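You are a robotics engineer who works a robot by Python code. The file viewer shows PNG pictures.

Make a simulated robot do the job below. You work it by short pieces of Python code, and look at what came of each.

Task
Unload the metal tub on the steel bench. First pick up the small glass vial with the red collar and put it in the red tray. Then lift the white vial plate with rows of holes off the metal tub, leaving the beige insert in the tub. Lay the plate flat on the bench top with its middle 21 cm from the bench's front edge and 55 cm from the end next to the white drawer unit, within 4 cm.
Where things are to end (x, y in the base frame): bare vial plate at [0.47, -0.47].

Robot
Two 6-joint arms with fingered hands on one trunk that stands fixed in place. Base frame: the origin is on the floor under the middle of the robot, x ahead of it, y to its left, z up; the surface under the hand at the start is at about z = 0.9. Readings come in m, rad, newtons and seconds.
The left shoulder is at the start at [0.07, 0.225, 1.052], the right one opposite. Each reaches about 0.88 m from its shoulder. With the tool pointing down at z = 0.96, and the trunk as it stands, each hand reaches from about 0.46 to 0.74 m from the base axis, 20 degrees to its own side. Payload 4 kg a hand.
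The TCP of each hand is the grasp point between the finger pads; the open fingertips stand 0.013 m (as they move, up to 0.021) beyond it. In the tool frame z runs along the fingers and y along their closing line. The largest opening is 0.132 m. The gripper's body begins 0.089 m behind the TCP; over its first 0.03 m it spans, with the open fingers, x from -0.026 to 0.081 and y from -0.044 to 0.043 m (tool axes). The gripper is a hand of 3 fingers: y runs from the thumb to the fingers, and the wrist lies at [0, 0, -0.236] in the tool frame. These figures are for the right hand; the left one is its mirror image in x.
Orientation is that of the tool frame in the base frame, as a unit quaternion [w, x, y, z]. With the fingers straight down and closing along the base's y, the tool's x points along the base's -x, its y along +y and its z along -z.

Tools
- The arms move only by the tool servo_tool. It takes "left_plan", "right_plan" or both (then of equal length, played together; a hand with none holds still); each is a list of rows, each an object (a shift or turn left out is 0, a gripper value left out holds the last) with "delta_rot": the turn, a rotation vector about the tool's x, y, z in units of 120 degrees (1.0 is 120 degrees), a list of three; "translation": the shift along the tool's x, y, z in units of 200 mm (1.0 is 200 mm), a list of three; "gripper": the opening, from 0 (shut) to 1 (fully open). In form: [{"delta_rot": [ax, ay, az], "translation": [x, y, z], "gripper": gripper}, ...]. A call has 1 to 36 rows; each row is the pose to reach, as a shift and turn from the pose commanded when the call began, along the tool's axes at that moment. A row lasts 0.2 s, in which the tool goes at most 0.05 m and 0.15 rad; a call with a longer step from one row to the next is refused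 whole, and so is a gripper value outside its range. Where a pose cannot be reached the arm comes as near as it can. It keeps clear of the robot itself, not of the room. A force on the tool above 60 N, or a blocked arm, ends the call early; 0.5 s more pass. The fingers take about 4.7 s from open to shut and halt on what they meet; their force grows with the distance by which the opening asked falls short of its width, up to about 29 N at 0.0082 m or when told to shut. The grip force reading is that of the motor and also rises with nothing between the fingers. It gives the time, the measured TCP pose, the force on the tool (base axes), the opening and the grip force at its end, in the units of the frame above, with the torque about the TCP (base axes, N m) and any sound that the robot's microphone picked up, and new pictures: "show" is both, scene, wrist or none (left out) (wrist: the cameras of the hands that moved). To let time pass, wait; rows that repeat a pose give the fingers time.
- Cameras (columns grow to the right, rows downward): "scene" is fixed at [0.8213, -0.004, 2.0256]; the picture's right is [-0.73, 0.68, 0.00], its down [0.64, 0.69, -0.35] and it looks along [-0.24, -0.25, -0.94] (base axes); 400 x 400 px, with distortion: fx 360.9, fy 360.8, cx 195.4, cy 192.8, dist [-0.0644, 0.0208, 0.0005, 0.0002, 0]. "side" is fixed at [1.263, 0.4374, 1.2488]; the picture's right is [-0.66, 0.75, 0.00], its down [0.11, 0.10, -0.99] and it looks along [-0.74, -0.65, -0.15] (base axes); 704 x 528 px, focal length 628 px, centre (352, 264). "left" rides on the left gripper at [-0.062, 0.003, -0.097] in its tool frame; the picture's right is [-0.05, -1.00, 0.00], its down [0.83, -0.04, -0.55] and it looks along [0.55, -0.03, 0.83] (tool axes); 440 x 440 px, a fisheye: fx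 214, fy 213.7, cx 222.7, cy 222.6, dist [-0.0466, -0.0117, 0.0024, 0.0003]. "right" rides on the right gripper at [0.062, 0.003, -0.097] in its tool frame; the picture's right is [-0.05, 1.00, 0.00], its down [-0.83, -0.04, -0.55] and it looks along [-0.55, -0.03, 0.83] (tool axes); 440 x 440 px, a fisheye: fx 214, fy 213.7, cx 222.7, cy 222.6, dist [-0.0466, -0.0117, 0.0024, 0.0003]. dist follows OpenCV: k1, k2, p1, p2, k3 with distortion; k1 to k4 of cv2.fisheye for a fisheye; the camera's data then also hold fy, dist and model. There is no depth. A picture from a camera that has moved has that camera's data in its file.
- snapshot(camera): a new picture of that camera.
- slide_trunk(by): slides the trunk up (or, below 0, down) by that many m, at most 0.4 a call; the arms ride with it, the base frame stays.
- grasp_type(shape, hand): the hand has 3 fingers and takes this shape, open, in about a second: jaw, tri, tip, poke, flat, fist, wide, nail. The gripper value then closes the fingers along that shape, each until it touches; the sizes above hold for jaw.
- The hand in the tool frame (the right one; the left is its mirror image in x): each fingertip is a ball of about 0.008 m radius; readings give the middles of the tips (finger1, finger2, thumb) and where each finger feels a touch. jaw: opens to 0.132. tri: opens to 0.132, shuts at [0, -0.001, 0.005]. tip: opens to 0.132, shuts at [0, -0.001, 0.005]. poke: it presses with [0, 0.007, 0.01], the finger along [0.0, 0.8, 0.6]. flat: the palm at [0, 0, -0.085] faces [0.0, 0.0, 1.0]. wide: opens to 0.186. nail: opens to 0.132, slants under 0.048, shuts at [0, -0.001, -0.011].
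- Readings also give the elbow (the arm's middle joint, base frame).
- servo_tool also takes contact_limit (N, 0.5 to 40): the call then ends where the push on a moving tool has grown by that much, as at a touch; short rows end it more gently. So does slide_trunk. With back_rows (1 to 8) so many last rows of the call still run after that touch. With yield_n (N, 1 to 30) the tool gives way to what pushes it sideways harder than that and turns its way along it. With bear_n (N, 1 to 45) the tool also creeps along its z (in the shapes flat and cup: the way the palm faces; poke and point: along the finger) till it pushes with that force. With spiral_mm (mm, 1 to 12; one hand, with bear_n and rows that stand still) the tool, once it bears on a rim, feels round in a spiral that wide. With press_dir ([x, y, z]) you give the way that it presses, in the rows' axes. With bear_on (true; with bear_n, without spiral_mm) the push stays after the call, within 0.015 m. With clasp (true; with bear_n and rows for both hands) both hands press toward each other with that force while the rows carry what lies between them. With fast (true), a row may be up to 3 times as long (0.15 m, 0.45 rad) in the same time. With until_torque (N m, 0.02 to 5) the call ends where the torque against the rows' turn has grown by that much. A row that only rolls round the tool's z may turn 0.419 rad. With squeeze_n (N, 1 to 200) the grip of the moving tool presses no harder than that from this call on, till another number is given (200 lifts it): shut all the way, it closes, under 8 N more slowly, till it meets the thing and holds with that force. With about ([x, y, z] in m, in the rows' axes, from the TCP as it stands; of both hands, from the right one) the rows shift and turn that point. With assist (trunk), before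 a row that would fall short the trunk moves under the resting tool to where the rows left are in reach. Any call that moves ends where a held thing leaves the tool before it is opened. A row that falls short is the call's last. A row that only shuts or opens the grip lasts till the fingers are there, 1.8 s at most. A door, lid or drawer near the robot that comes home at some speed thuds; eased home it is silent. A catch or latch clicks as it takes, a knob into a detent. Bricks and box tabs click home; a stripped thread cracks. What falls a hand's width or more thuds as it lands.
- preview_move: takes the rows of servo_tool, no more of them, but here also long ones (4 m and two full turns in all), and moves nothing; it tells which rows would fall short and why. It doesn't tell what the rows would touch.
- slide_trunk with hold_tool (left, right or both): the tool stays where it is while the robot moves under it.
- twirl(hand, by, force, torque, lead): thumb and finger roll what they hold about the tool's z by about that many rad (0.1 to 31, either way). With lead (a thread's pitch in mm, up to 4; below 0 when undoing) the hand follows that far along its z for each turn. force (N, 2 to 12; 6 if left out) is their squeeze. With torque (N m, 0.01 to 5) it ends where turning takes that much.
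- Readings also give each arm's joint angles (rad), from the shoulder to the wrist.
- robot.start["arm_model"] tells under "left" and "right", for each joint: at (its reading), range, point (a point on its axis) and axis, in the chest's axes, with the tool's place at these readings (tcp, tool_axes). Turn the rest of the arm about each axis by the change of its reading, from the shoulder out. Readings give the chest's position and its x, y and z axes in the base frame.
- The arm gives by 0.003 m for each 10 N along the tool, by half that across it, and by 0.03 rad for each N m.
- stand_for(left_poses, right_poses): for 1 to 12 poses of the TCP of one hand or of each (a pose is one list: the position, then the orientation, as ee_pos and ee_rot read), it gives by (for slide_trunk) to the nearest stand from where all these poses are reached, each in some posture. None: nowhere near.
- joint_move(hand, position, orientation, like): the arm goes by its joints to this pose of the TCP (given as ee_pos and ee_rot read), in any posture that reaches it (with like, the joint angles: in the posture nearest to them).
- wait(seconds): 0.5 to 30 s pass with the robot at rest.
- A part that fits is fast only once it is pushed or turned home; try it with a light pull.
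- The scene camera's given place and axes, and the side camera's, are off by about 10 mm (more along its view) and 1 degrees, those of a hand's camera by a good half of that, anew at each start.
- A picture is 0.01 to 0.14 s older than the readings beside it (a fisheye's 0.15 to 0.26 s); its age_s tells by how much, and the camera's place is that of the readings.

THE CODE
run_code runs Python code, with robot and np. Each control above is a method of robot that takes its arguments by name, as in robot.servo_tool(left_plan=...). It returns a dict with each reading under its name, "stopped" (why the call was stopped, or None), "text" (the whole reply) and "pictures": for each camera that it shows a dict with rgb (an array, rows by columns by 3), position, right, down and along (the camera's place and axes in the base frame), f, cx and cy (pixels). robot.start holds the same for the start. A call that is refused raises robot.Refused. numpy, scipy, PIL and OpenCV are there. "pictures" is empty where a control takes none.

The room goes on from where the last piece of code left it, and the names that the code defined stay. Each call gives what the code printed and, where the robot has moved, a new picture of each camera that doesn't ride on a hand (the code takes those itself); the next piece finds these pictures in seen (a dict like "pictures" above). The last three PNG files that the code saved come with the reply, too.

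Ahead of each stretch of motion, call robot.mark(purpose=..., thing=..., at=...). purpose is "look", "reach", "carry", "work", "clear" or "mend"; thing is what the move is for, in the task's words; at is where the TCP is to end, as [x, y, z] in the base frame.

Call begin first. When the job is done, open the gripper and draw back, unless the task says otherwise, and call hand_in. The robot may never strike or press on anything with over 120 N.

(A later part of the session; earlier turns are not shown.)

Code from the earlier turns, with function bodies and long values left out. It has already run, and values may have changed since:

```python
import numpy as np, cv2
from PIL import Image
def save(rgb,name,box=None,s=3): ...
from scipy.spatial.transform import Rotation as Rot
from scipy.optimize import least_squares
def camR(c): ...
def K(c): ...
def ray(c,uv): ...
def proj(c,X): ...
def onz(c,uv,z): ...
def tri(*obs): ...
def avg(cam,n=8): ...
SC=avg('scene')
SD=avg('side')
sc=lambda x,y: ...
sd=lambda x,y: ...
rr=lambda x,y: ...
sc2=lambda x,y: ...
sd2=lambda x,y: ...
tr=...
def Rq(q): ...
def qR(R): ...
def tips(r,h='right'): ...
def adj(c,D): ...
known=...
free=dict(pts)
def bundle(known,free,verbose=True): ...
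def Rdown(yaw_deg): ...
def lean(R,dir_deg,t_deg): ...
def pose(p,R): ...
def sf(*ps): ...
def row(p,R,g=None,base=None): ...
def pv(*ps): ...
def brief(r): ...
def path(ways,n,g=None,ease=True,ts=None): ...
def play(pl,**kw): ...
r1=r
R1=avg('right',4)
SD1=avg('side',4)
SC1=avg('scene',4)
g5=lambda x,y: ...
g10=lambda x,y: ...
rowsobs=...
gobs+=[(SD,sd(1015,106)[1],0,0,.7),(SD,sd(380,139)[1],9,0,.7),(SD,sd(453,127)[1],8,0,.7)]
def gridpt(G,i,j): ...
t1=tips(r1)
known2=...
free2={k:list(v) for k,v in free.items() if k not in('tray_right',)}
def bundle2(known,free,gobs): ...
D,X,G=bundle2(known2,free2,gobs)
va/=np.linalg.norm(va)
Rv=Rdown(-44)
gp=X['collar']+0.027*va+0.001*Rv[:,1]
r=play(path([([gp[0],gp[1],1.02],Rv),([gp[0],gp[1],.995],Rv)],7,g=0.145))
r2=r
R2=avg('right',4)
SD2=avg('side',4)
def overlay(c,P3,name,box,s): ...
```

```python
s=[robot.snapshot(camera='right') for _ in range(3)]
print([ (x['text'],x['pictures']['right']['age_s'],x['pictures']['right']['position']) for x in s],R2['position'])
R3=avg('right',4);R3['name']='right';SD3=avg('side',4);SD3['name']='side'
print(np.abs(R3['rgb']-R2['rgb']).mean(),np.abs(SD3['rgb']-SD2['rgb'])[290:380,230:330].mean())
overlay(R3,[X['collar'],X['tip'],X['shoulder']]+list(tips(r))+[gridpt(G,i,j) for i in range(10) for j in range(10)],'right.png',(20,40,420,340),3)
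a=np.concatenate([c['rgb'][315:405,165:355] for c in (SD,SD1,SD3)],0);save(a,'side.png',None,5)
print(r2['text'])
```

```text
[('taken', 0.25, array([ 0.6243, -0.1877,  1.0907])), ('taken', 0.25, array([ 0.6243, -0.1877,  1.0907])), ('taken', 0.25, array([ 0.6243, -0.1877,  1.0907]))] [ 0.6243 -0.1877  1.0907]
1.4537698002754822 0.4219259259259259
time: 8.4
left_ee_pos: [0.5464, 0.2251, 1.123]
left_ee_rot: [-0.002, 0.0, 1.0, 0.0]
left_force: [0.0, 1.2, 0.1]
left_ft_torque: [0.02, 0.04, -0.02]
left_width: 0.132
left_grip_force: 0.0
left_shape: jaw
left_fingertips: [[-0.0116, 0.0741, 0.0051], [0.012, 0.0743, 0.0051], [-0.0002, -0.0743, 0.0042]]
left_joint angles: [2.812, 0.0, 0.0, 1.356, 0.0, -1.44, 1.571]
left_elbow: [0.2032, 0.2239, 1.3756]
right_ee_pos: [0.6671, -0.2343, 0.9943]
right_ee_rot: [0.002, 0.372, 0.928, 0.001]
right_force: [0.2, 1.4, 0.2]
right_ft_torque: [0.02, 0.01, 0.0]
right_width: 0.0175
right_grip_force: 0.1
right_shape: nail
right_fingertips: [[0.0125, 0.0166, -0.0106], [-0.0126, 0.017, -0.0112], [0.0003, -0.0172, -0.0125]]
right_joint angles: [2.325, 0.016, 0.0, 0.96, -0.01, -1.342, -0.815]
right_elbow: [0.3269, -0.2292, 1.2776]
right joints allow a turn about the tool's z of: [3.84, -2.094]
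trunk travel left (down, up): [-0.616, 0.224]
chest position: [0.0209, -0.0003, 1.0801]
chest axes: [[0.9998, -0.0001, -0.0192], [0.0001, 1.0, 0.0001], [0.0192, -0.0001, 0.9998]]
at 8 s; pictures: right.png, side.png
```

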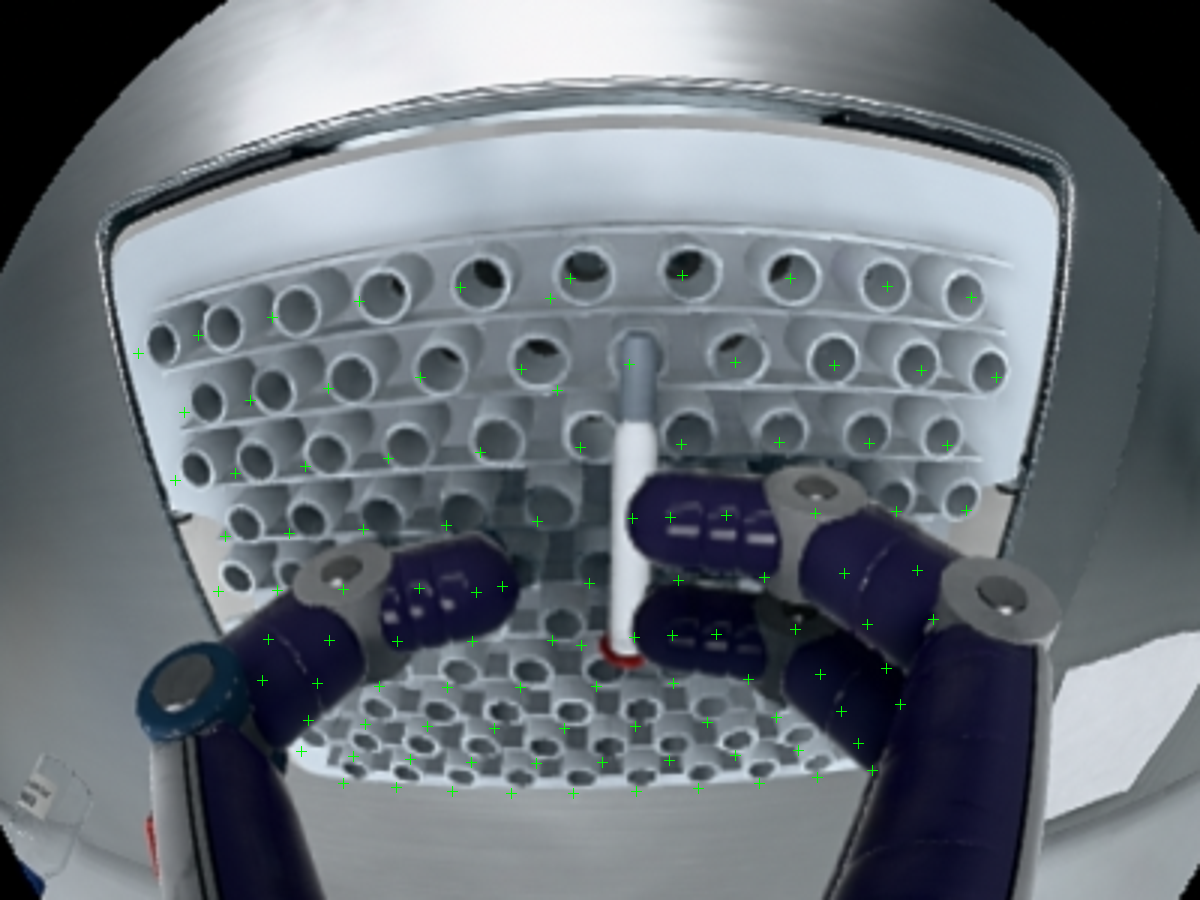

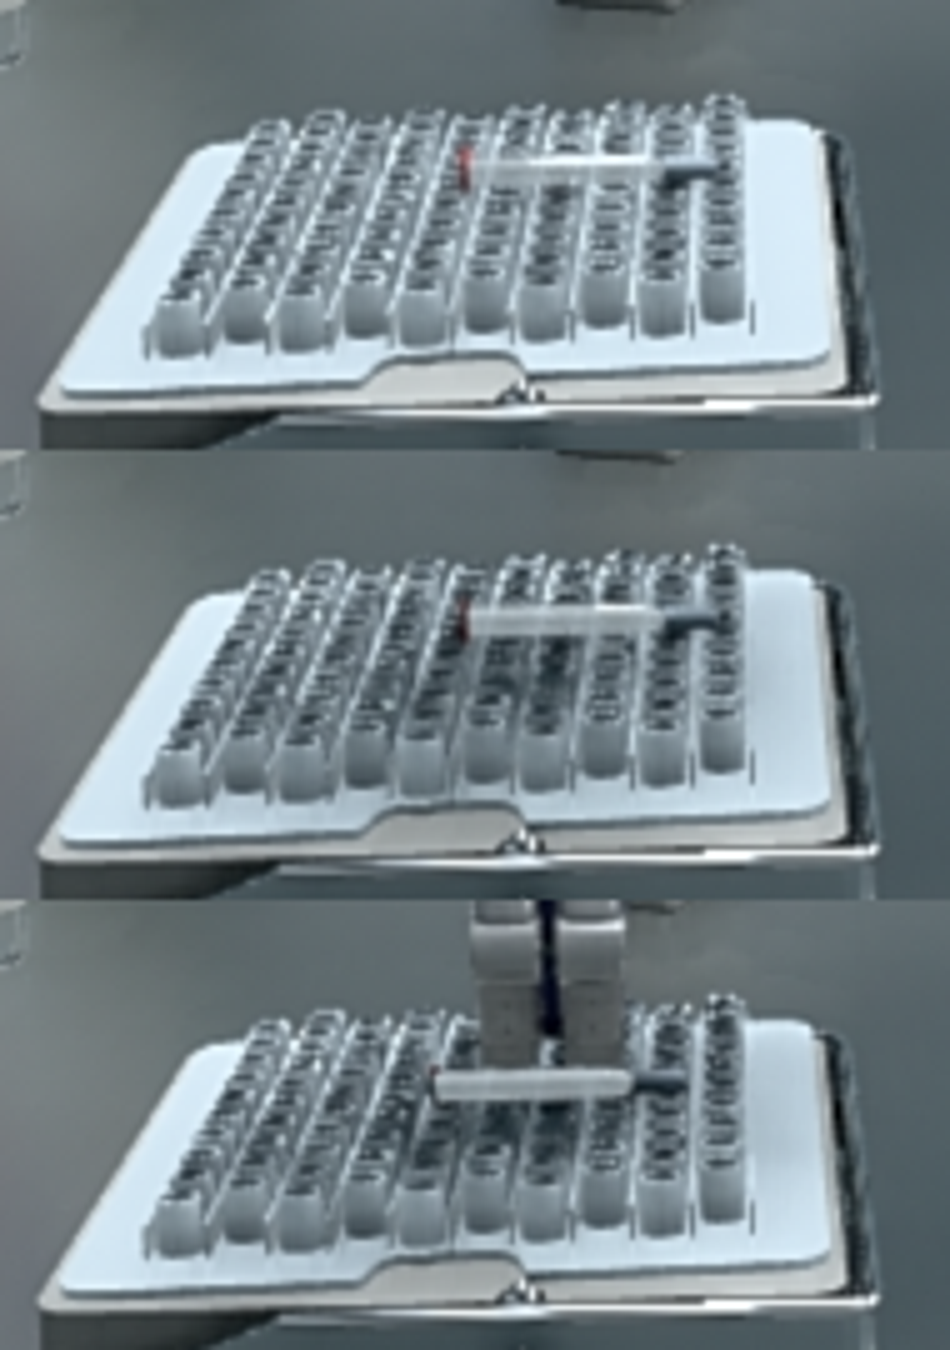

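```python
r=robot.wait(seconds=0.5);brief(r);r3=r
R3=avg('right',4);R3['name']='right';SD3=avg('side',4);SD3['name']='side'
overlay(R3,list(tips(r))+[gridpt(G,i,j) for i in range(10) for j in range(10)],'right.png',(100,90,340,330),5)
overlay(SD3,list(tips(r)),'side.png',(230,290,330,380),10)
```

```text
stopped None
time 8.9
right_ee_pos [0.6673, -0.2346, 0.9945]
right_ee_rot [0.002, 0.372, 0.928, 0.001]
right_force [-0.1, -0.4, -0.2]
right_ft_torque [0.02, 0.04, 0.01]
right_width 0.0175
right_grip_force 0.1
right_shape nail
right_fingertips [[0.0125, 0.0166, -0.0106], [-0.0126, 0.017, -0.0112], [0.0003, -0.0172, -0.0125]]
right_joint angles [2.323, 0.016, 0.0, 0.958, -0.01, -1.342, -0.817]
chest position [0.0209, -0.0001, 1.0801]
* left_mean force [0.24, -0.08, -0.3]
* right_mean force [0.06, -0.34, -0.01]
at 9 s; pictures: scene, side, right.png, side.png
```

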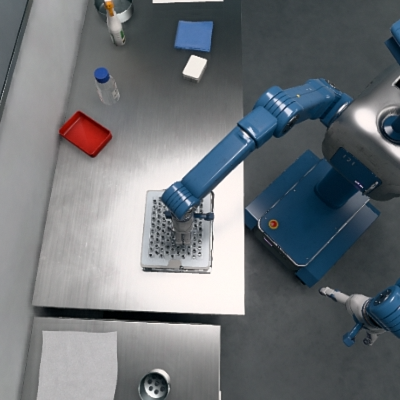

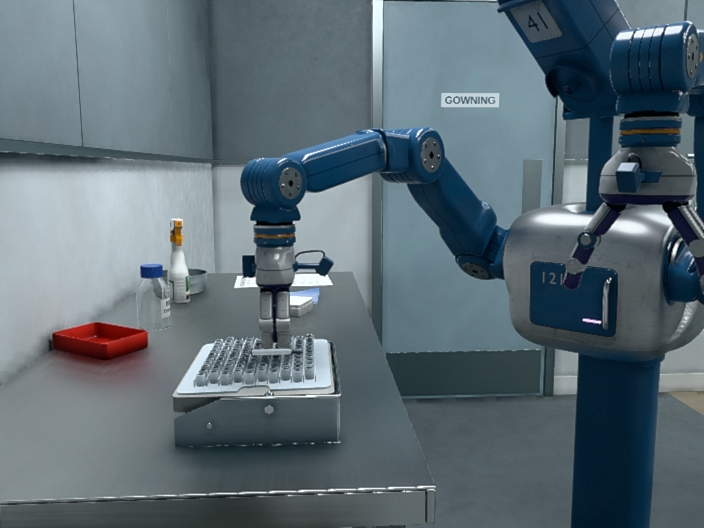

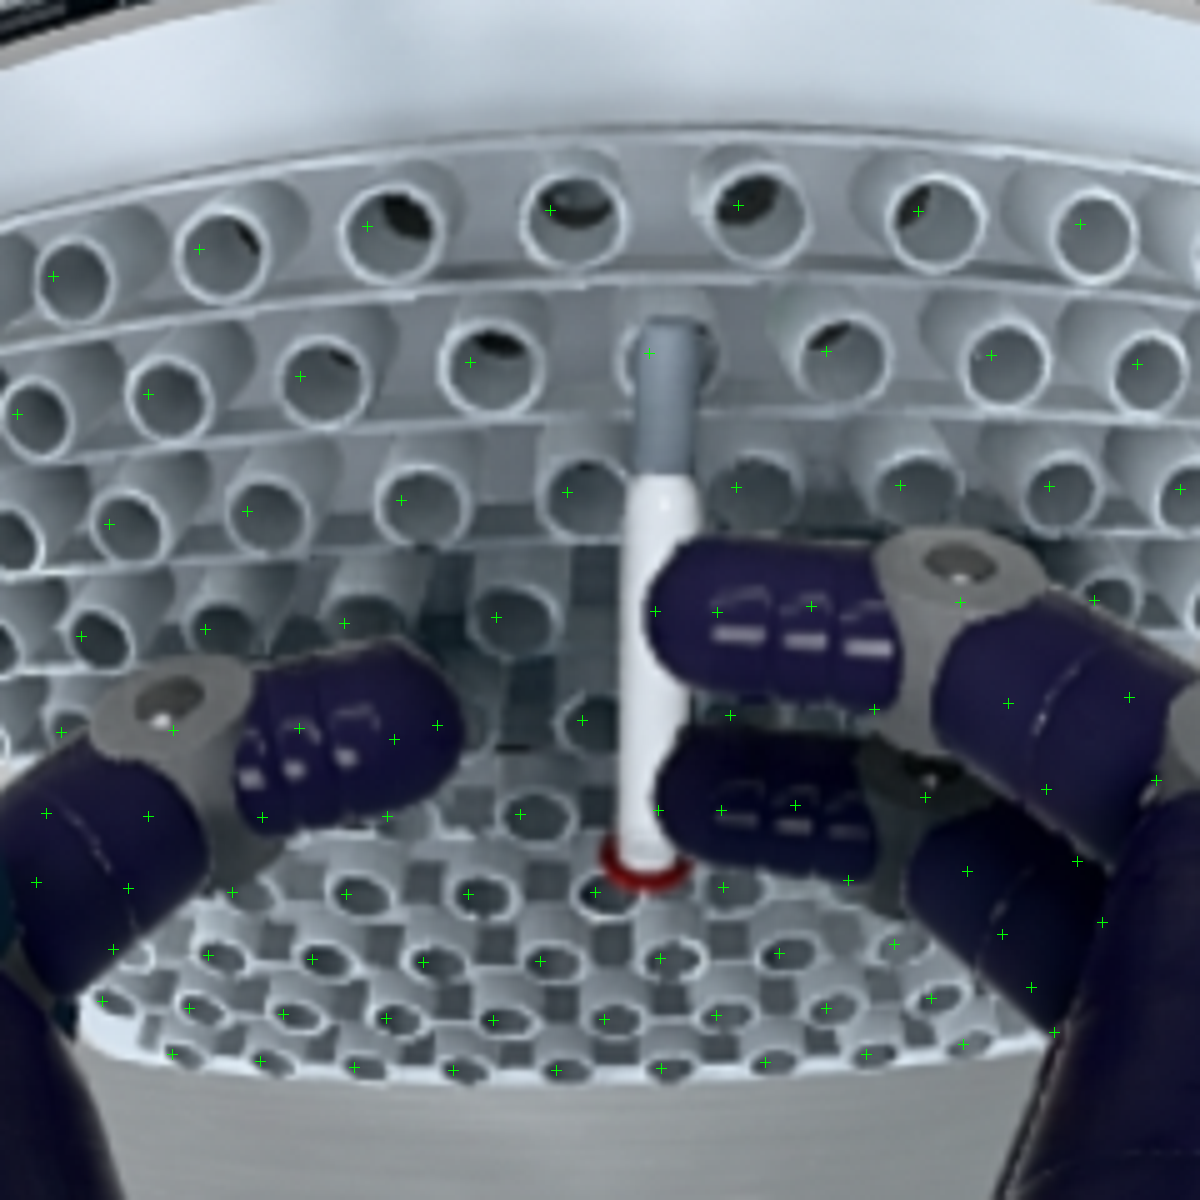

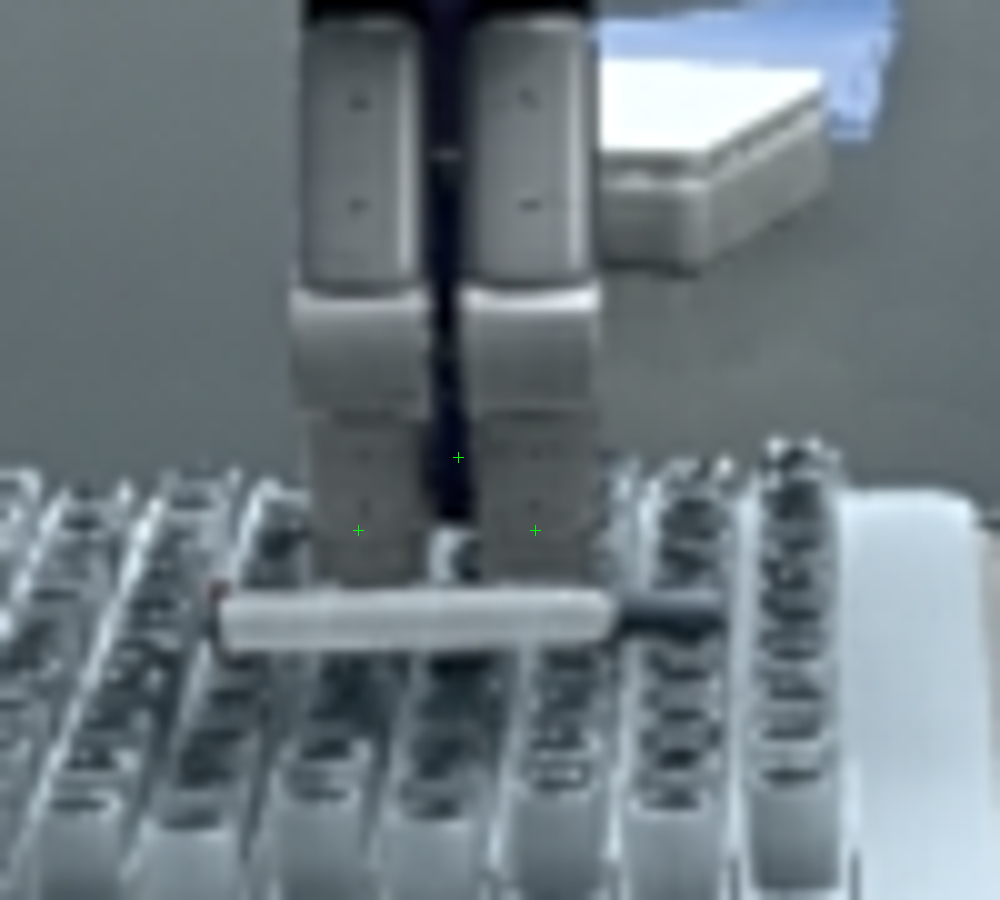

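```python
h5=lambda x,y:(100+x/5-.5,90+y/5-.5)
ro3={0:[None,None,(75,281),(223,257),(392,234),(575,220),(760,217),(936,222),(1095,236)],
1:[None,(36,417),(170,400),(324,382),(492,367),(668,360),(842,359),(1003,365),(1145,373)],
2:[None,None,(127,528),(267,516),(423,506),None,(756,494),(917,494),(1062,494)],
3:[None,(98,639),None,None,(514,621)],5:[None]*4+[(535,817)],6:[None]*3+[(361,896),(482,897)],
7:[None,(221,958),(326,962),(437,964),(553,963),(672,960),(790,954)],8:[None,(202,1010),(296,1016),(398,1020),(505,1022),(614,1020),(726,1016),(835,1009),(940,999)],
9:[(183,1056),(270,1063),(364,1068),(463,1071),(566,1072),(670,1069),(773,1063),(873,1055),(970,1044)]}
gobs3=[g for g in gobs if g[0] is not R1]+[(R3,h5(*p),i,j,.3) for i,l in ro3.items() for j,p in enumerate(l) if p]
t3=tips(r3)
known3=known+[(R3,h5(722,614),t3[0]),(R3,h5(724,794),t3[1]),(R3,h5(390,728),t3[2]),
  (SD1,(230+465/8-.5,230+533/8-.5),t1[0]),(SD1,(230+333/8-.5,230+534/8-.5),t1[1])]
s10=lambda x,y:(230+x/10-.5,290+y/10-.5)
free3={k:[o for o in v if o[0] is not R1] for k,v in free2.items()}
free3['collar2']=[(R3,h5(645,860)),(SD3,s10(215,622))];free3['tip2']=[(R3,h5(668,322)),(SD3,s10(722,612))];free3['shoulder2']=[(R3,h5(663,480)),(SD3,s10(615,615))]
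D,X,G=bundle2(known3,free3,gobs3)
Rt=Rq(r3['right_ee_rot']);pt=np.array(r3['right_ee_pos'])
for k in ('collar2','shoulder2','tip2'): print(k,(X[k]-pt)@Rt)
# finger joints in the tool frame
def ontoolx(c,uv,x,Rt,pt):
    o,d=ray(adj(c,D),uv);o=(o-pt)@Rt;d=d@Rt;return o+d*(x-o[0])/d[0]
print('thumb DIP',ontoolx(R3,h5(170,700),.011,Rt,pt),'PIP',ontoolx(R3,(198/2.5,670/2.5),.012,Rt,pt))
print('f1 DIP',ontoolx(R3,h5(960,568),.022,Rt,pt),'PIP',ontoolx(R3,(20+1002/3,40+597/3),.023,Rt,pt))
```

```text
{'scene': array([-0.0029, -0.0038, -0.0034, -0.0057, -0.0012, -0.0038]), 'side': array([ 0.0006, -0.0035,  0.0037,  0.0041, -0.0047,  0.0042]), 'right': array([ 0.0013,  0.0051,  0.0025,  0.0044, -0.0001, -0.0058])} rms 0.6537658201950179
G [ 0.6822 -0.2514  0.9873 -0.7822  0.0161 -0.0025  0.0157  0.0185] [-44.8196   0.9237  -0.1417] [15.7482 18.5195]
sd [0.0036 0.0036 0.0032 0.0006 0.0005 0.0007 0.0004 0.0004 0.0006 0.0032
 0.0038 0.0038 0.0001 0.0001]
collar [ 0.6868 -0.2513  0.9941] [[0.7, 0.4], [0.2, -0.1], [-1.1, 0.3]]
tip [ 0.6342 -0.2018  0.9922] [[-0.3, -0.0], [0.2, -0.0]]
pl_near_left [ 0.8349 -0.2369  0.9709] [[-0.7, -0.1], [-0.1, -0.1], [0.6, -0.6]]
pl_near_right [ 0.6931 -0.1013  0.9739] [[0.4, 0.0], [-0.2, 0.0]]
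pl_far_left [ 0.6727 -0.4017  0.9699] [[-0.6, 1.3], [0.9, -0.1], [-0.8, 0.2]]
pl_far_right [ 0.5321 -0.2642  0.9736] [[-0.2, -0.0], [0.1, -0.0]]
bench corner [0.7017 0.0688 0.8985] [[-0.1, -0.0], [0.0, -0.0]]
tub bottom nr [ 0.6915 -0.0862  0.9007] [[0.9, 0.0], [-0.3, 0.0]]
tub bottom nl [ 0.8413 -0.2341  0.9014] [[0.7, -0.0], [-0.2, -0.0]]
cap [ 0.5228 -0.8065  1.0403] [[0.2, 0.6], [0.2, 0.3], [-1.1, 0.3]]
tray_far [ 0.649  -0.8205  0.9342] [[-0.4, 0.0], [0.2, 0.0]]
tray_left [ 0.7505 -0.7981  0.9343] [[0.0, -0.0], [-0.0, -0.0]]
tray_near [ 0.7214 -0.6451  0.9339] [[0.2, 0.5], [-0.1, -0.1], [-0.2, -0.1]]
estop [ 0.2207 -0.0966  0.2765] [[-0.3, 0.1], [0.2, -0.3]]
shoulder [ 0.6451 -0.2126  0.9921] [[-0.4, 0.0], [1.1, 0.0]]
collar2 [ 0.6982 -0.2531  0.9911] [[0.0, -0.2], [-0.3, -0.3]]
tip2 [ 0.649  -0.1991  0.9917] [[0.0, -0.1], [-0.2, -0.0]]
shoulder2 [ 0.6607 -0.2118  0.9918] [[0.0, -0.3], [-1.5, -0.3]]
[[0.0, 0.4], [-0.6, 0.3], [-0.2, -0.0], [0.3, 0.0], [-0.1, -0.2], [-0.0, -0.2], [-0.1, 1.2], [-0.4, -1.2], [0.0, 1.3], [1.5, 0.1], [-0.6, -1.8], [-0.3, 1.6], [1.6, 0.4], [0.9, -0.3], [0.1, -0.7]]
collar2 [-0.0351  0.0079  0.0035]
shoulder2 [0.0206 0.0119 0.0026]
tip2 [0.0378 0.013  0.0028]
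thumb DIP [ 0.011  -0.0378 -0.0208] PIP [ 0.012  -0.056  -0.0502]
f1 DIP [ 0.022   0.0371 -0.0219] PIP [ 0.023   0.0538 -0.0507]
at 9 s; pictures: none, as the robot has not moved
```

```python
SCa,SDa=adj(SC,D),adj(SD,D)
X['tray_right']=tri((SCa,tr['right'][0][1]),(SDa,tr['right'][1][1]))[0]
tc=np.mean([X['tray_'+k] for k in ('far','left','near','right')],0)
el=(X['tray_far']+X['tray_left']-X['tray_near']-X['tray_right'])/2;es=(X['tray_left']+X['tray_near']-X['tray_far']-X['tray_right'])/2
print(tc,el,es,np.linalg.norm(el),np.linalg.norm(es))
# edge mid points for the true size
for p in [(225,565),(440,566),(490,755),(280,755)]:
    q=onz(SCa,sc2(*p)[1],.934)-tc;print(q@es/np.linalg.norm(es),q@el/np.linalg.norm(el))
el[2]=0;el/=np.linalg.norm(el);es=np.array([-el[1],el[0],0])
def handpts(w):
    out=[]
    for x,sg in ((.0125,1),(-.0125,1),(0,-1)):
        ch=np.array([[x,sg*(w/2+.008),-.011],[x,sg*(w/2+.029),-.0215],[x,sg*(.052+w/5),-.050],[x,sg*.03,-.09]])
        for a,b,r0,r1_ in ((0,1,.008,.0105),(1,2,.0105,.012),(2,3,.012,.011)):
            for t in np.linspace(0,1,6): out.append(list(ch[a]*(1-t)+ch[b]*t)+[r0*(1-t)+r1_*t])
    out.append([.068,0,-.105,.02])
    return np.array(out)
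HP=handpts(.016);FL=.903;hs,hl=.053,.079;sh=np.array([.0707,-.2252,1.0815])
best=[]
for s in (.026,.031,.036):
  res=[]
  for yaw in range(-139,62,10):
    b=None
    for t in np.arange(26,52,1.):
        R=lean(Rdown(yaw),-39,t)
        vc=np.array([0,0,-.010]);tipv=vc+[.072-s,0,0];col=vc-[s,0,0];com=vc+[.033-s,0,0]
        Q=np.vstack([HP,list(tipv)+[.003],list(col)+[.0063]]);W=Q[:,:3]@R.T
        z0=FL-np.min(W[:,2]-Q[:,3])
        A,B=np.meshgrid(np.arange(-.03,.031,.002),np.arange(-.05,.031,.002));Pp=tc+A.reshape(-1,1)*es+B.reshape(-1,1)*el;Pp[:,2]=z0
        reach=np.linalg.norm(Pp-R[:,2]*.236-sh,axis=1)
        WW=Pp[:,None,:]+W[None]-tc
        din=np.minimum(hs-np.abs(WW@es),hl-np.abs(WW@el));dz=np.maximum(WW[...,2],0)
        cl=(np.hypot(din,dz)-Q[:,3]).min(1);ok=(cl>.004)&(reach<.638)&(din[:,-2]>.008)
        if ok.any():
            i=np.argmax(np.where(ok,cl,-1));b=(round((z0+(R@com)[2]-FL-.0045)*1000,1),yaw,t,Pp[i].round(4).tolist(),round(np.degrees(np.arcsin(-R[2,0])),1));break
    if b: res.append(b)
  print(s);[print('  ',x) for x in res]
```

```text
[ 0.6852 -0.7331  0.9345] [ 0.0291 -0.1524 -0.0004] [ 0.1015  0.023  -0.0007] 0.1551287061656952 0.10410581387800007
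-0.002259805977650512 0.07995669669121303
-0.055437186049065605 0.001587747535018758
0.004181281329750596 -0.0791551609646957
0.05522715524534039 -0.0053864418978079144
0.026
   (np.float64(24.5), -139, np.float64(45.0), [0.6934, -0.7336, 0.9241], np.float64(-7.1))
   (np.float64(24.0), -129, np.float64(45.0), [0.6985, -0.7285, 0.9245], np.float64(0.0))
   (np.float64(22.1), -59, np.float64(40.0), [0.6976, -0.7022, 0.9261], np.float64(37.2))
   (np.float64(22.7), -49, np.float64(39.0), [0.6889, -0.71, 0.9267], np.float64(38.3))
   (np.float64(22.5), -39, np.float64(38.0), [0.6782, -0.7181, 0.9264], np.float64(38.0))
   (np.float64(23.2), -29, np.float64(40.0), [0.673, -0.7334, 0.9275], np.float64(39.3))
   (np.float64(23.5), -19, np.float64(43.0), [0.6788, -0.7425, 0.9282], np.float64(39.9))
   (np.float64(22.4), -9, np.float64(45.0), [0.6835, -0.7456, 0.9271], np.float64(37.8))
   (np.float64(20.0), 1, np.float64(46.0), [0.6874, -0.7449, 0.9244], np.float64(33.4))
   (np.float64(20.9), 11, np.float64(46.0), [0.6874, -0.7449, 0.9247], np.float64(27.5))
   (np.float64(23.6), 21, np.float64(47.0), [0.6933, -0.7438, 0.9268], np.float64(21.4))
   (np.float64(26.1), 31, np.float64(49.0), [0.7012, -0.7423, 0.9289], np.float64(15.0))
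   (np.float64(26.7), 41, np.float64(49.0), [0.7043, -0.7376, 0.9285], np.float64(7.5))
   (np.float64(27.0), 51, np.float64(50.0), [0.7118, -0.7341, 0.928], np.float64(0.0))
   (np.float64(29.1), 61, np.float64(50.0), [0.7134, -0.7318, 0.9293], np.float64(-7.6))
0.031
   (np.float64(23.9), -139, np.float64(45.0), [0.6934, -0.7336, 0.9241], np.float64(-7.1))
   (np.float64(24.0), -129, np.float64(45.0), [0.6985, -0.7285, 0.9245], np.float64(0.0))
   (np.float64(23.4), -119, np.float64(45.0), [0.7033, -0.7215, 0.9241], np.float64(7.1))
   (np.float64(21.4), -109, np.float64(44.0), [0.7057, -0.7129, 0.9222], np.float64(13.7))
   (np.float64(23.2), -49, np.float64(40.0), [0.6912, -0.7116, 0.9243], np.float64(39.3))
   (np.float64(24.1), -39, np.float64(41.0), [0.6856, -0.7249, 0.9254], np.float64(41.0))
   (np.float64(24.2), -29, np.float64(42.0), [0.6781, -0.7385, 0.9256], np.float64(41.2))
   (np.float64(23.5), -19, np.float64(43.0), [0.6772, -0.7448, 0.925], np.float64(39.9))
   (np.float64(22.0), -9, np.float64(44.0), [0.6796, -0.7464, 0.9235], np.float64(37.0))
   (np.float64(20.4), 1, np.float64(45.0), [0.6835, -0.7456, 0.9219], np.float64(32.8))
   (np.float64(23.3), 11, np.float64(46.0), [0.6858, -0.7472, 0.9247], np.float64(27.5))
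   (np.float64(25.4), 21, np.float64(47.0), [0.6933, -0.7438, 0.9268], np.float64(21.4))
   (np.float64(27.4), 31, np.float64(49.0), [0.7012, -0.7423, 0.9289], np.float64(15.0))
   (np.float64(27.3), 41, np.float64(49.0), [0.7043, -0.7376, 0.9285], np.float64(7.5))
   (np.float64(27.5), 51, np.float64(51.0), [0.7102, -0.7365, 0.9287], np.float64(0.0))
0.036
   (np.float64(23.3), -139, np.float64(45.0), [0.6934, -0.7336, 0.9241], np.float64(-7.1))
   (np.float64(24.0), -129, np.float64(45.0), [0.6985, -0.7285, 0.9245], np.float64(0.0))
   (np.float64(24.0), -119, np.float64(45.0), [0.7033, -0.7215, 0.9241], np.float64(7.1))
   (np.float64(22.6), -109, np.float64(44.0), [0.7057, -0.7129, 0.9222], np.float64(13.7))
   (np.float64(24.2), -49, np.float64(42.0), [0.6979, -0.7144, 0.9223], np.float64(41.2))
   (np.float64(24.6), -39, np.float64(42.0), [0.688, -0.7265, 0.9227], np.float64(42.0))
   (np.float64(24.7), -29, np.float64(43.0), [0.6804, -0.7401, 0.9229], np.float64(42.2))
   (np.float64(23.5), -19, np.float64(43.0), [0.6737, -0.7475, 0.9218], np.float64(39.9))
   (np.float64(22.0), -9, np.float64(44.0), [0.676, -0.7491, 0.9205], np.float64(37.0))
   (np.float64(22.5), 1, np.float64(44.0), [0.6796, -0.7464, 0.9212], np.float64(32.2))
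   (np.float64(25.6), 11, np.float64(46.0), [0.6858, -0.7472, 0.9247], np.float64(27.5))
   (np.float64(27.3), 21, np.float64(47.0), [0.6933, -0.7438, 0.9268], np.float64(21.4))
   (np.float64(28.7), 31, np.float64(49.0), [0.7012, -0.7423, 0.9289], np.float64(15.0))
   (np.float64(28.0), 41, np.float64(49.0), [0.7043, -0.7376, 0.9285], np.float64(7.5))
at 9 s; pictures: none, as the robot has not moved
```

```python
va=X['tip2']-X['collar2'];va/=np.linalg.norm(va)
Rv=Rdown(-47.7);gp=X['collar2']+0.028*va;print(gp)
cmd={'p':np.array(r3['right_ee_pos']),'R':Rq(r3['right_ee_rot'])}
robot.mark(purpose='reach',thing='small glass vial with the red collar',at=[float(gp[0]),float(gp[1]),.986])
pl=path([([gp[0],gp[1],.9945],Rv)],3)+[(np.array([gp[0],gp[1],z]),Rv,None) for z in (.992,.9895,.988,.9865,.9855,.9845,.9835)]
r=play(pl,contact_limit=2.5);brief(r);r4=r
R4=avg('right',4);R4['name']='right';SD4=avg('side',4);SD4['name']='side'
overlay(R4,list(tips(r))+[X['collar2'],X['tip2']]+[gridpt(G,i,j) for i in (0,1,9) for j in range(10)],'right.png',(100,90,340,330),5)
overlay(SD4,list(tips(r)),'side.png',(230,290,330,380),10)
```

```text
[ 0.6794 -0.2324  0.9913]
stopped None
time 11.2
right_ee_pos [0.6797, -0.2313, 0.984]
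right_ee_rot [-0.001, 0.404, 0.915, -0.001]
right_force [-0.5, -0.6, -0.5]
right_ft_torque [0.04, -0.06, -0.01]
right_width 0.0175
right_grip_force 0.2
right_shape nail
right_fingertips [[0.0125, 0.0166, -0.0106], [-0.0126, 0.017, -0.0112], [0.0003, -0.0172, -0.0125]]
right_joint angles [2.255, 0.012, 0.0, 0.867, -0.007, -1.37, -0.747]
chest position [0.0209, -0.0002, 1.0801]
* right joints allow a turn about the tool's z of [3.665, -2.269]
at 11 s; pictures: scene, side, right.png, side.png
```

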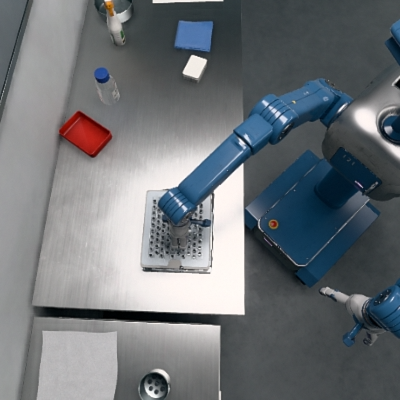

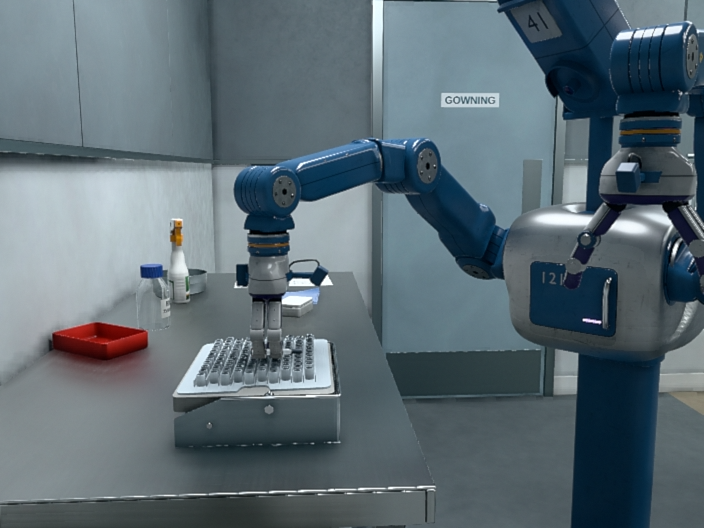

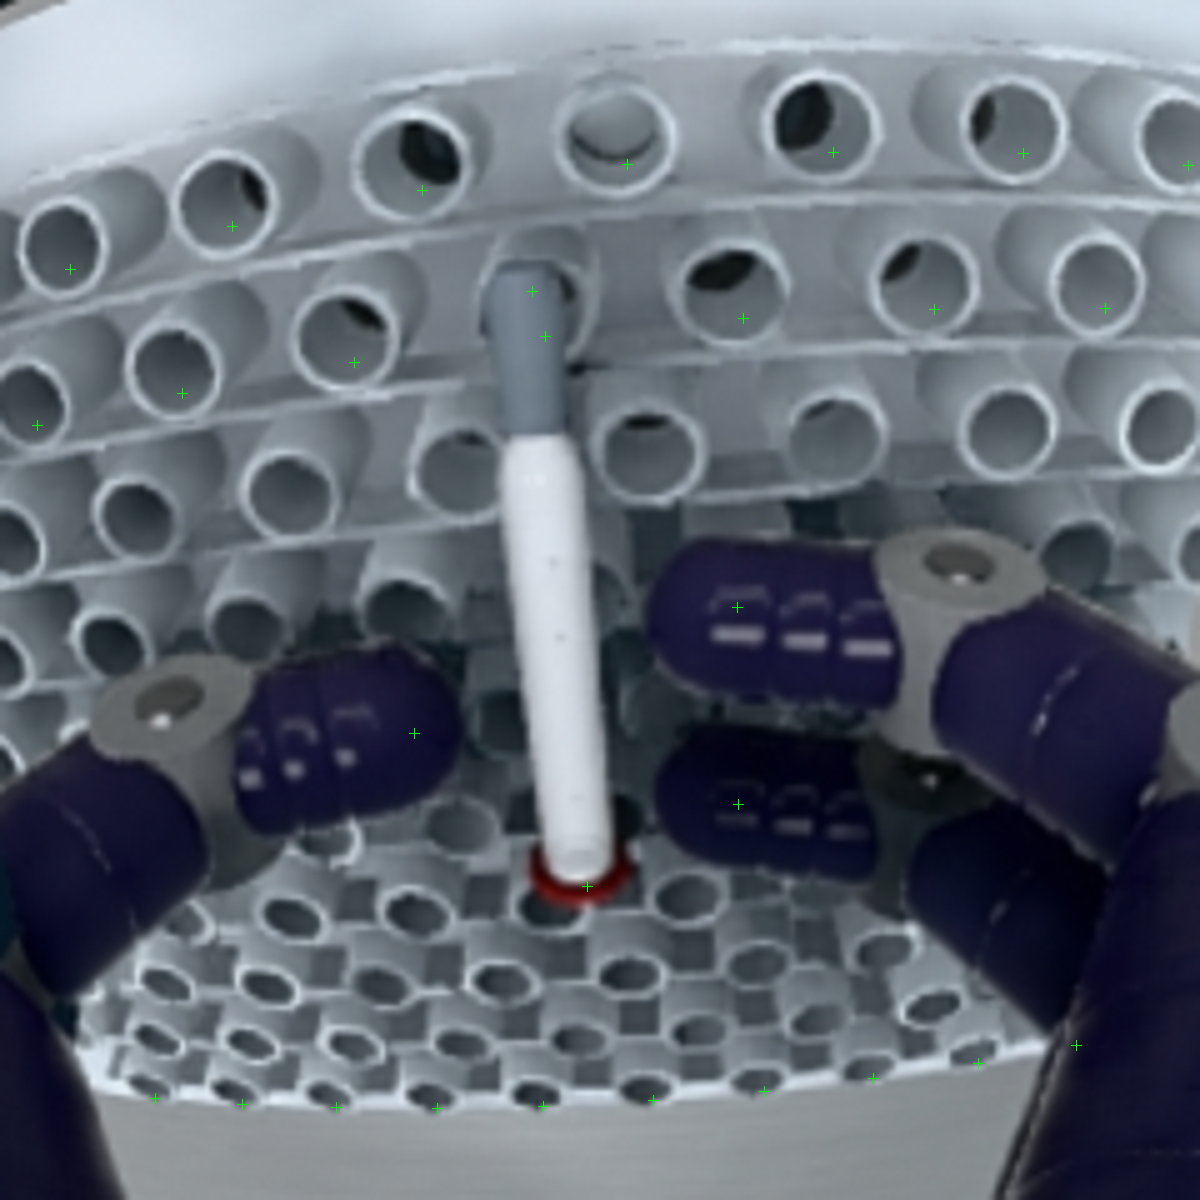

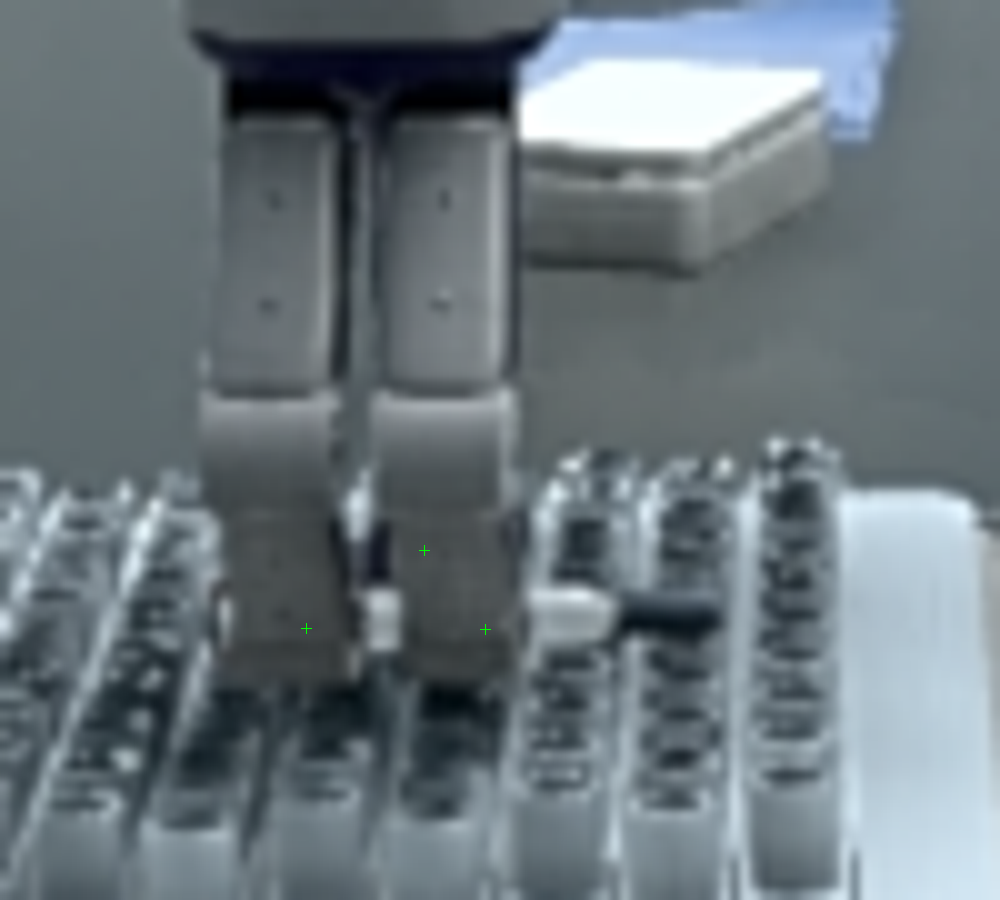

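```python
p0=cmd['p'].copy()
pl=[(p0+[0,0,-.0007*k],Rv,None) for k in range(1,7)]
r=play(pl,contact_limit=2.0);brief(r);r4=r
R4=avg('right',4);R4['name']='right';SD4=avg('side',4);SD4['name']='side'
overlay(R4,list(tips(r))+[X['collar2'],X['tip2']]+[gridpt(G,i,j) for i in (0,1,9) for j in range(10)],'right.png',(100,90,340,330),5)
overlay(SD4,list(tips(r)),'side.png',(230,290,330,380),10)
```

```text
stopped stopped in row 3 (right hand): the force on the tool changed by as much as was asked; the commanded pose now lies on the row's line, as far along as the tool got
time 12.4
right_ee_pos [0.68, -0.2316, 0.9834]
right_ee_rot [-0.001, 0.404, 0.915, -0.001]
right_force [-0.2, 0.2, -0.3]
right_ft_torque [0.01, -0.02, 0.02]
right_width 0.0175
right_grip_force 0.1
right_shape nail
right_fingertips [[0.0125, 0.0166, -0.0106], [-0.0126, 0.017, -0.0112], [0.0003, -0.0172, -0.0125]]
right_joint angles [2.251, 0.012, 0.0, 0.86, -0.007, -1.374, -0.747]
chest position [0.0209, -0.0001, 1.0801]
* right joints allow a turn about the tool's z of [3.665, -2.269]
* stopped in row 3 (right hand) the force on the tool changed by as much as was asked; the commanded pose now lies on the row's line, as far along as the tool got
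at 12 s; pictures: scene, side, right.png, side.png
```

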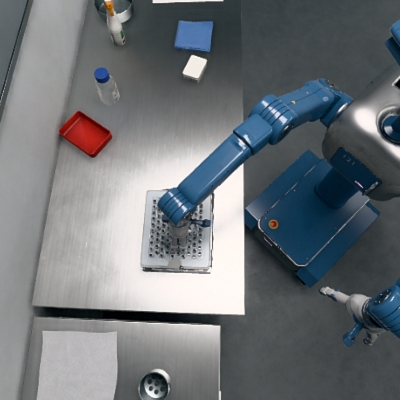

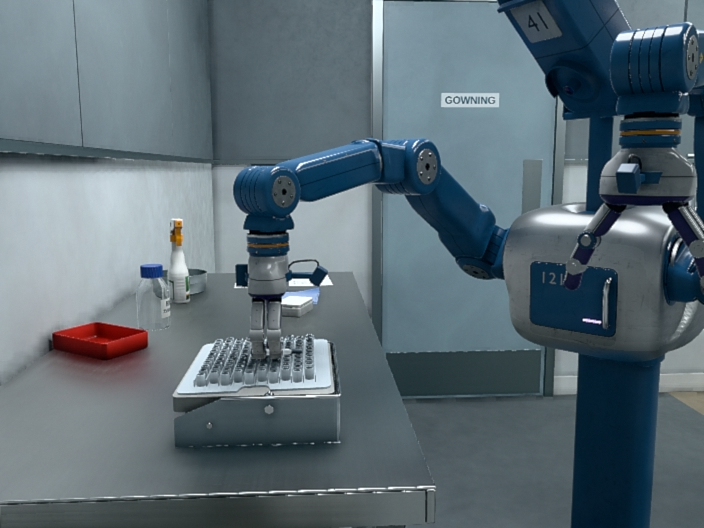

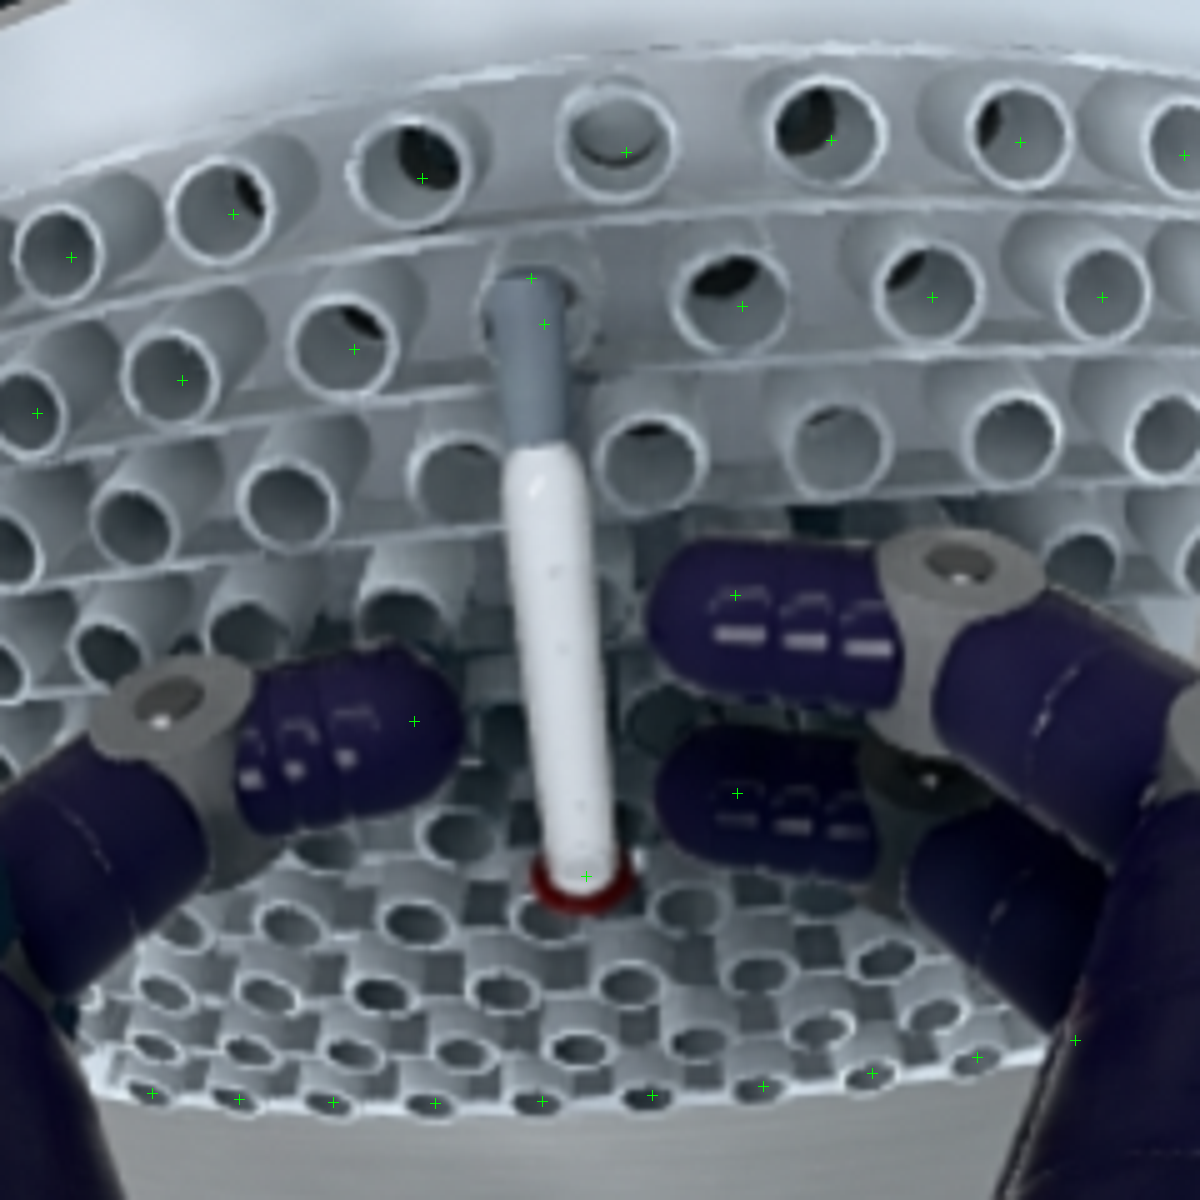

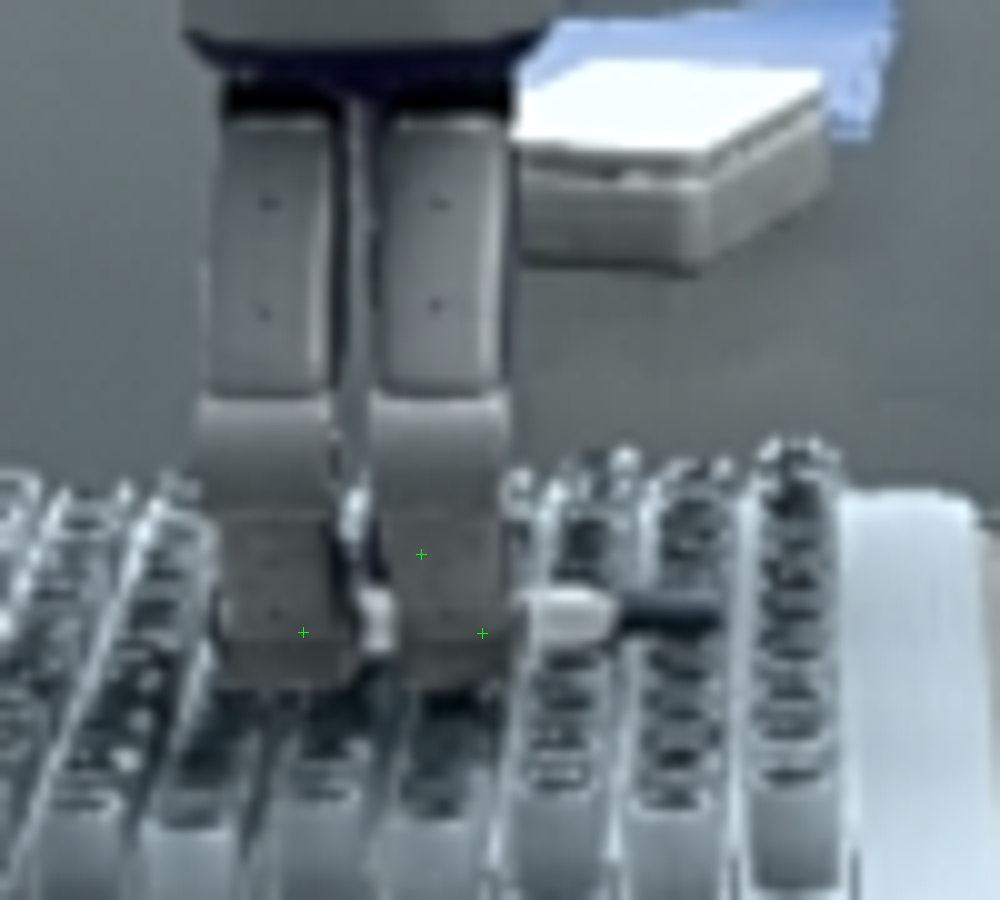

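```python
z0={'translation':[0,0,0],'delta_rot':[0,0,0]}
r=robot.servo_tool(right_plan=[dict(z0),dict(z0),dict(z0,gripper=0.0),dict(z0,gripper=0.0),dict(z0,gripper=0.0)],bear_n=2.5,squeeze_n=5);brief(r);r5=r
R5=avg('right',4);R5['name']='right';SD5=avg('side',4);SD5['name']='side'
overlay(R5,[gridpt(G,i,j) for i in (0,1,9) for j in range(10)],'right.png',(100,90,340,330),5)
overlay(SD5,list(tips(r)),'side.png',(230,290,330,380),10)
```

```text
stopped None
time 14.6
right_ee_pos [0.68, -0.2315, 0.9829]
right_ee_rot [-0.001, 0.404, 0.915, 0.001]
right_force [0.5, -0.5, 2.9]
right_ft_torque [0.04, 0.0, -0.02]
right_width 0.0037
right_grip_force 4.7
right_shape nail
right_fingertips [[0.0118, 0.0096, -0.0111], [-0.0113, 0.0086, -0.011], [-0.0001, -0.011, -0.0119]]
right_joint angles [2.251, 0.012, 0.0, 0.864, -0.007, -1.37, -0.747]
chest position [0.0208, -0.0001, 1.0801]
* left_mean force [0.07, -0.13, -0.25]
* right_mean force [0.36, 0.06, 2.35]
* right_touch [[0.0131, 0.0062, -0.0071], [-0.0106, 0.003, -0.0091], [0.0005, -0.0044, -0.0093]]
* right joints allow a turn about the tool's z of [3.665, -2.269]
at 15 s; pictures: scene, side, right.png, side.png
```

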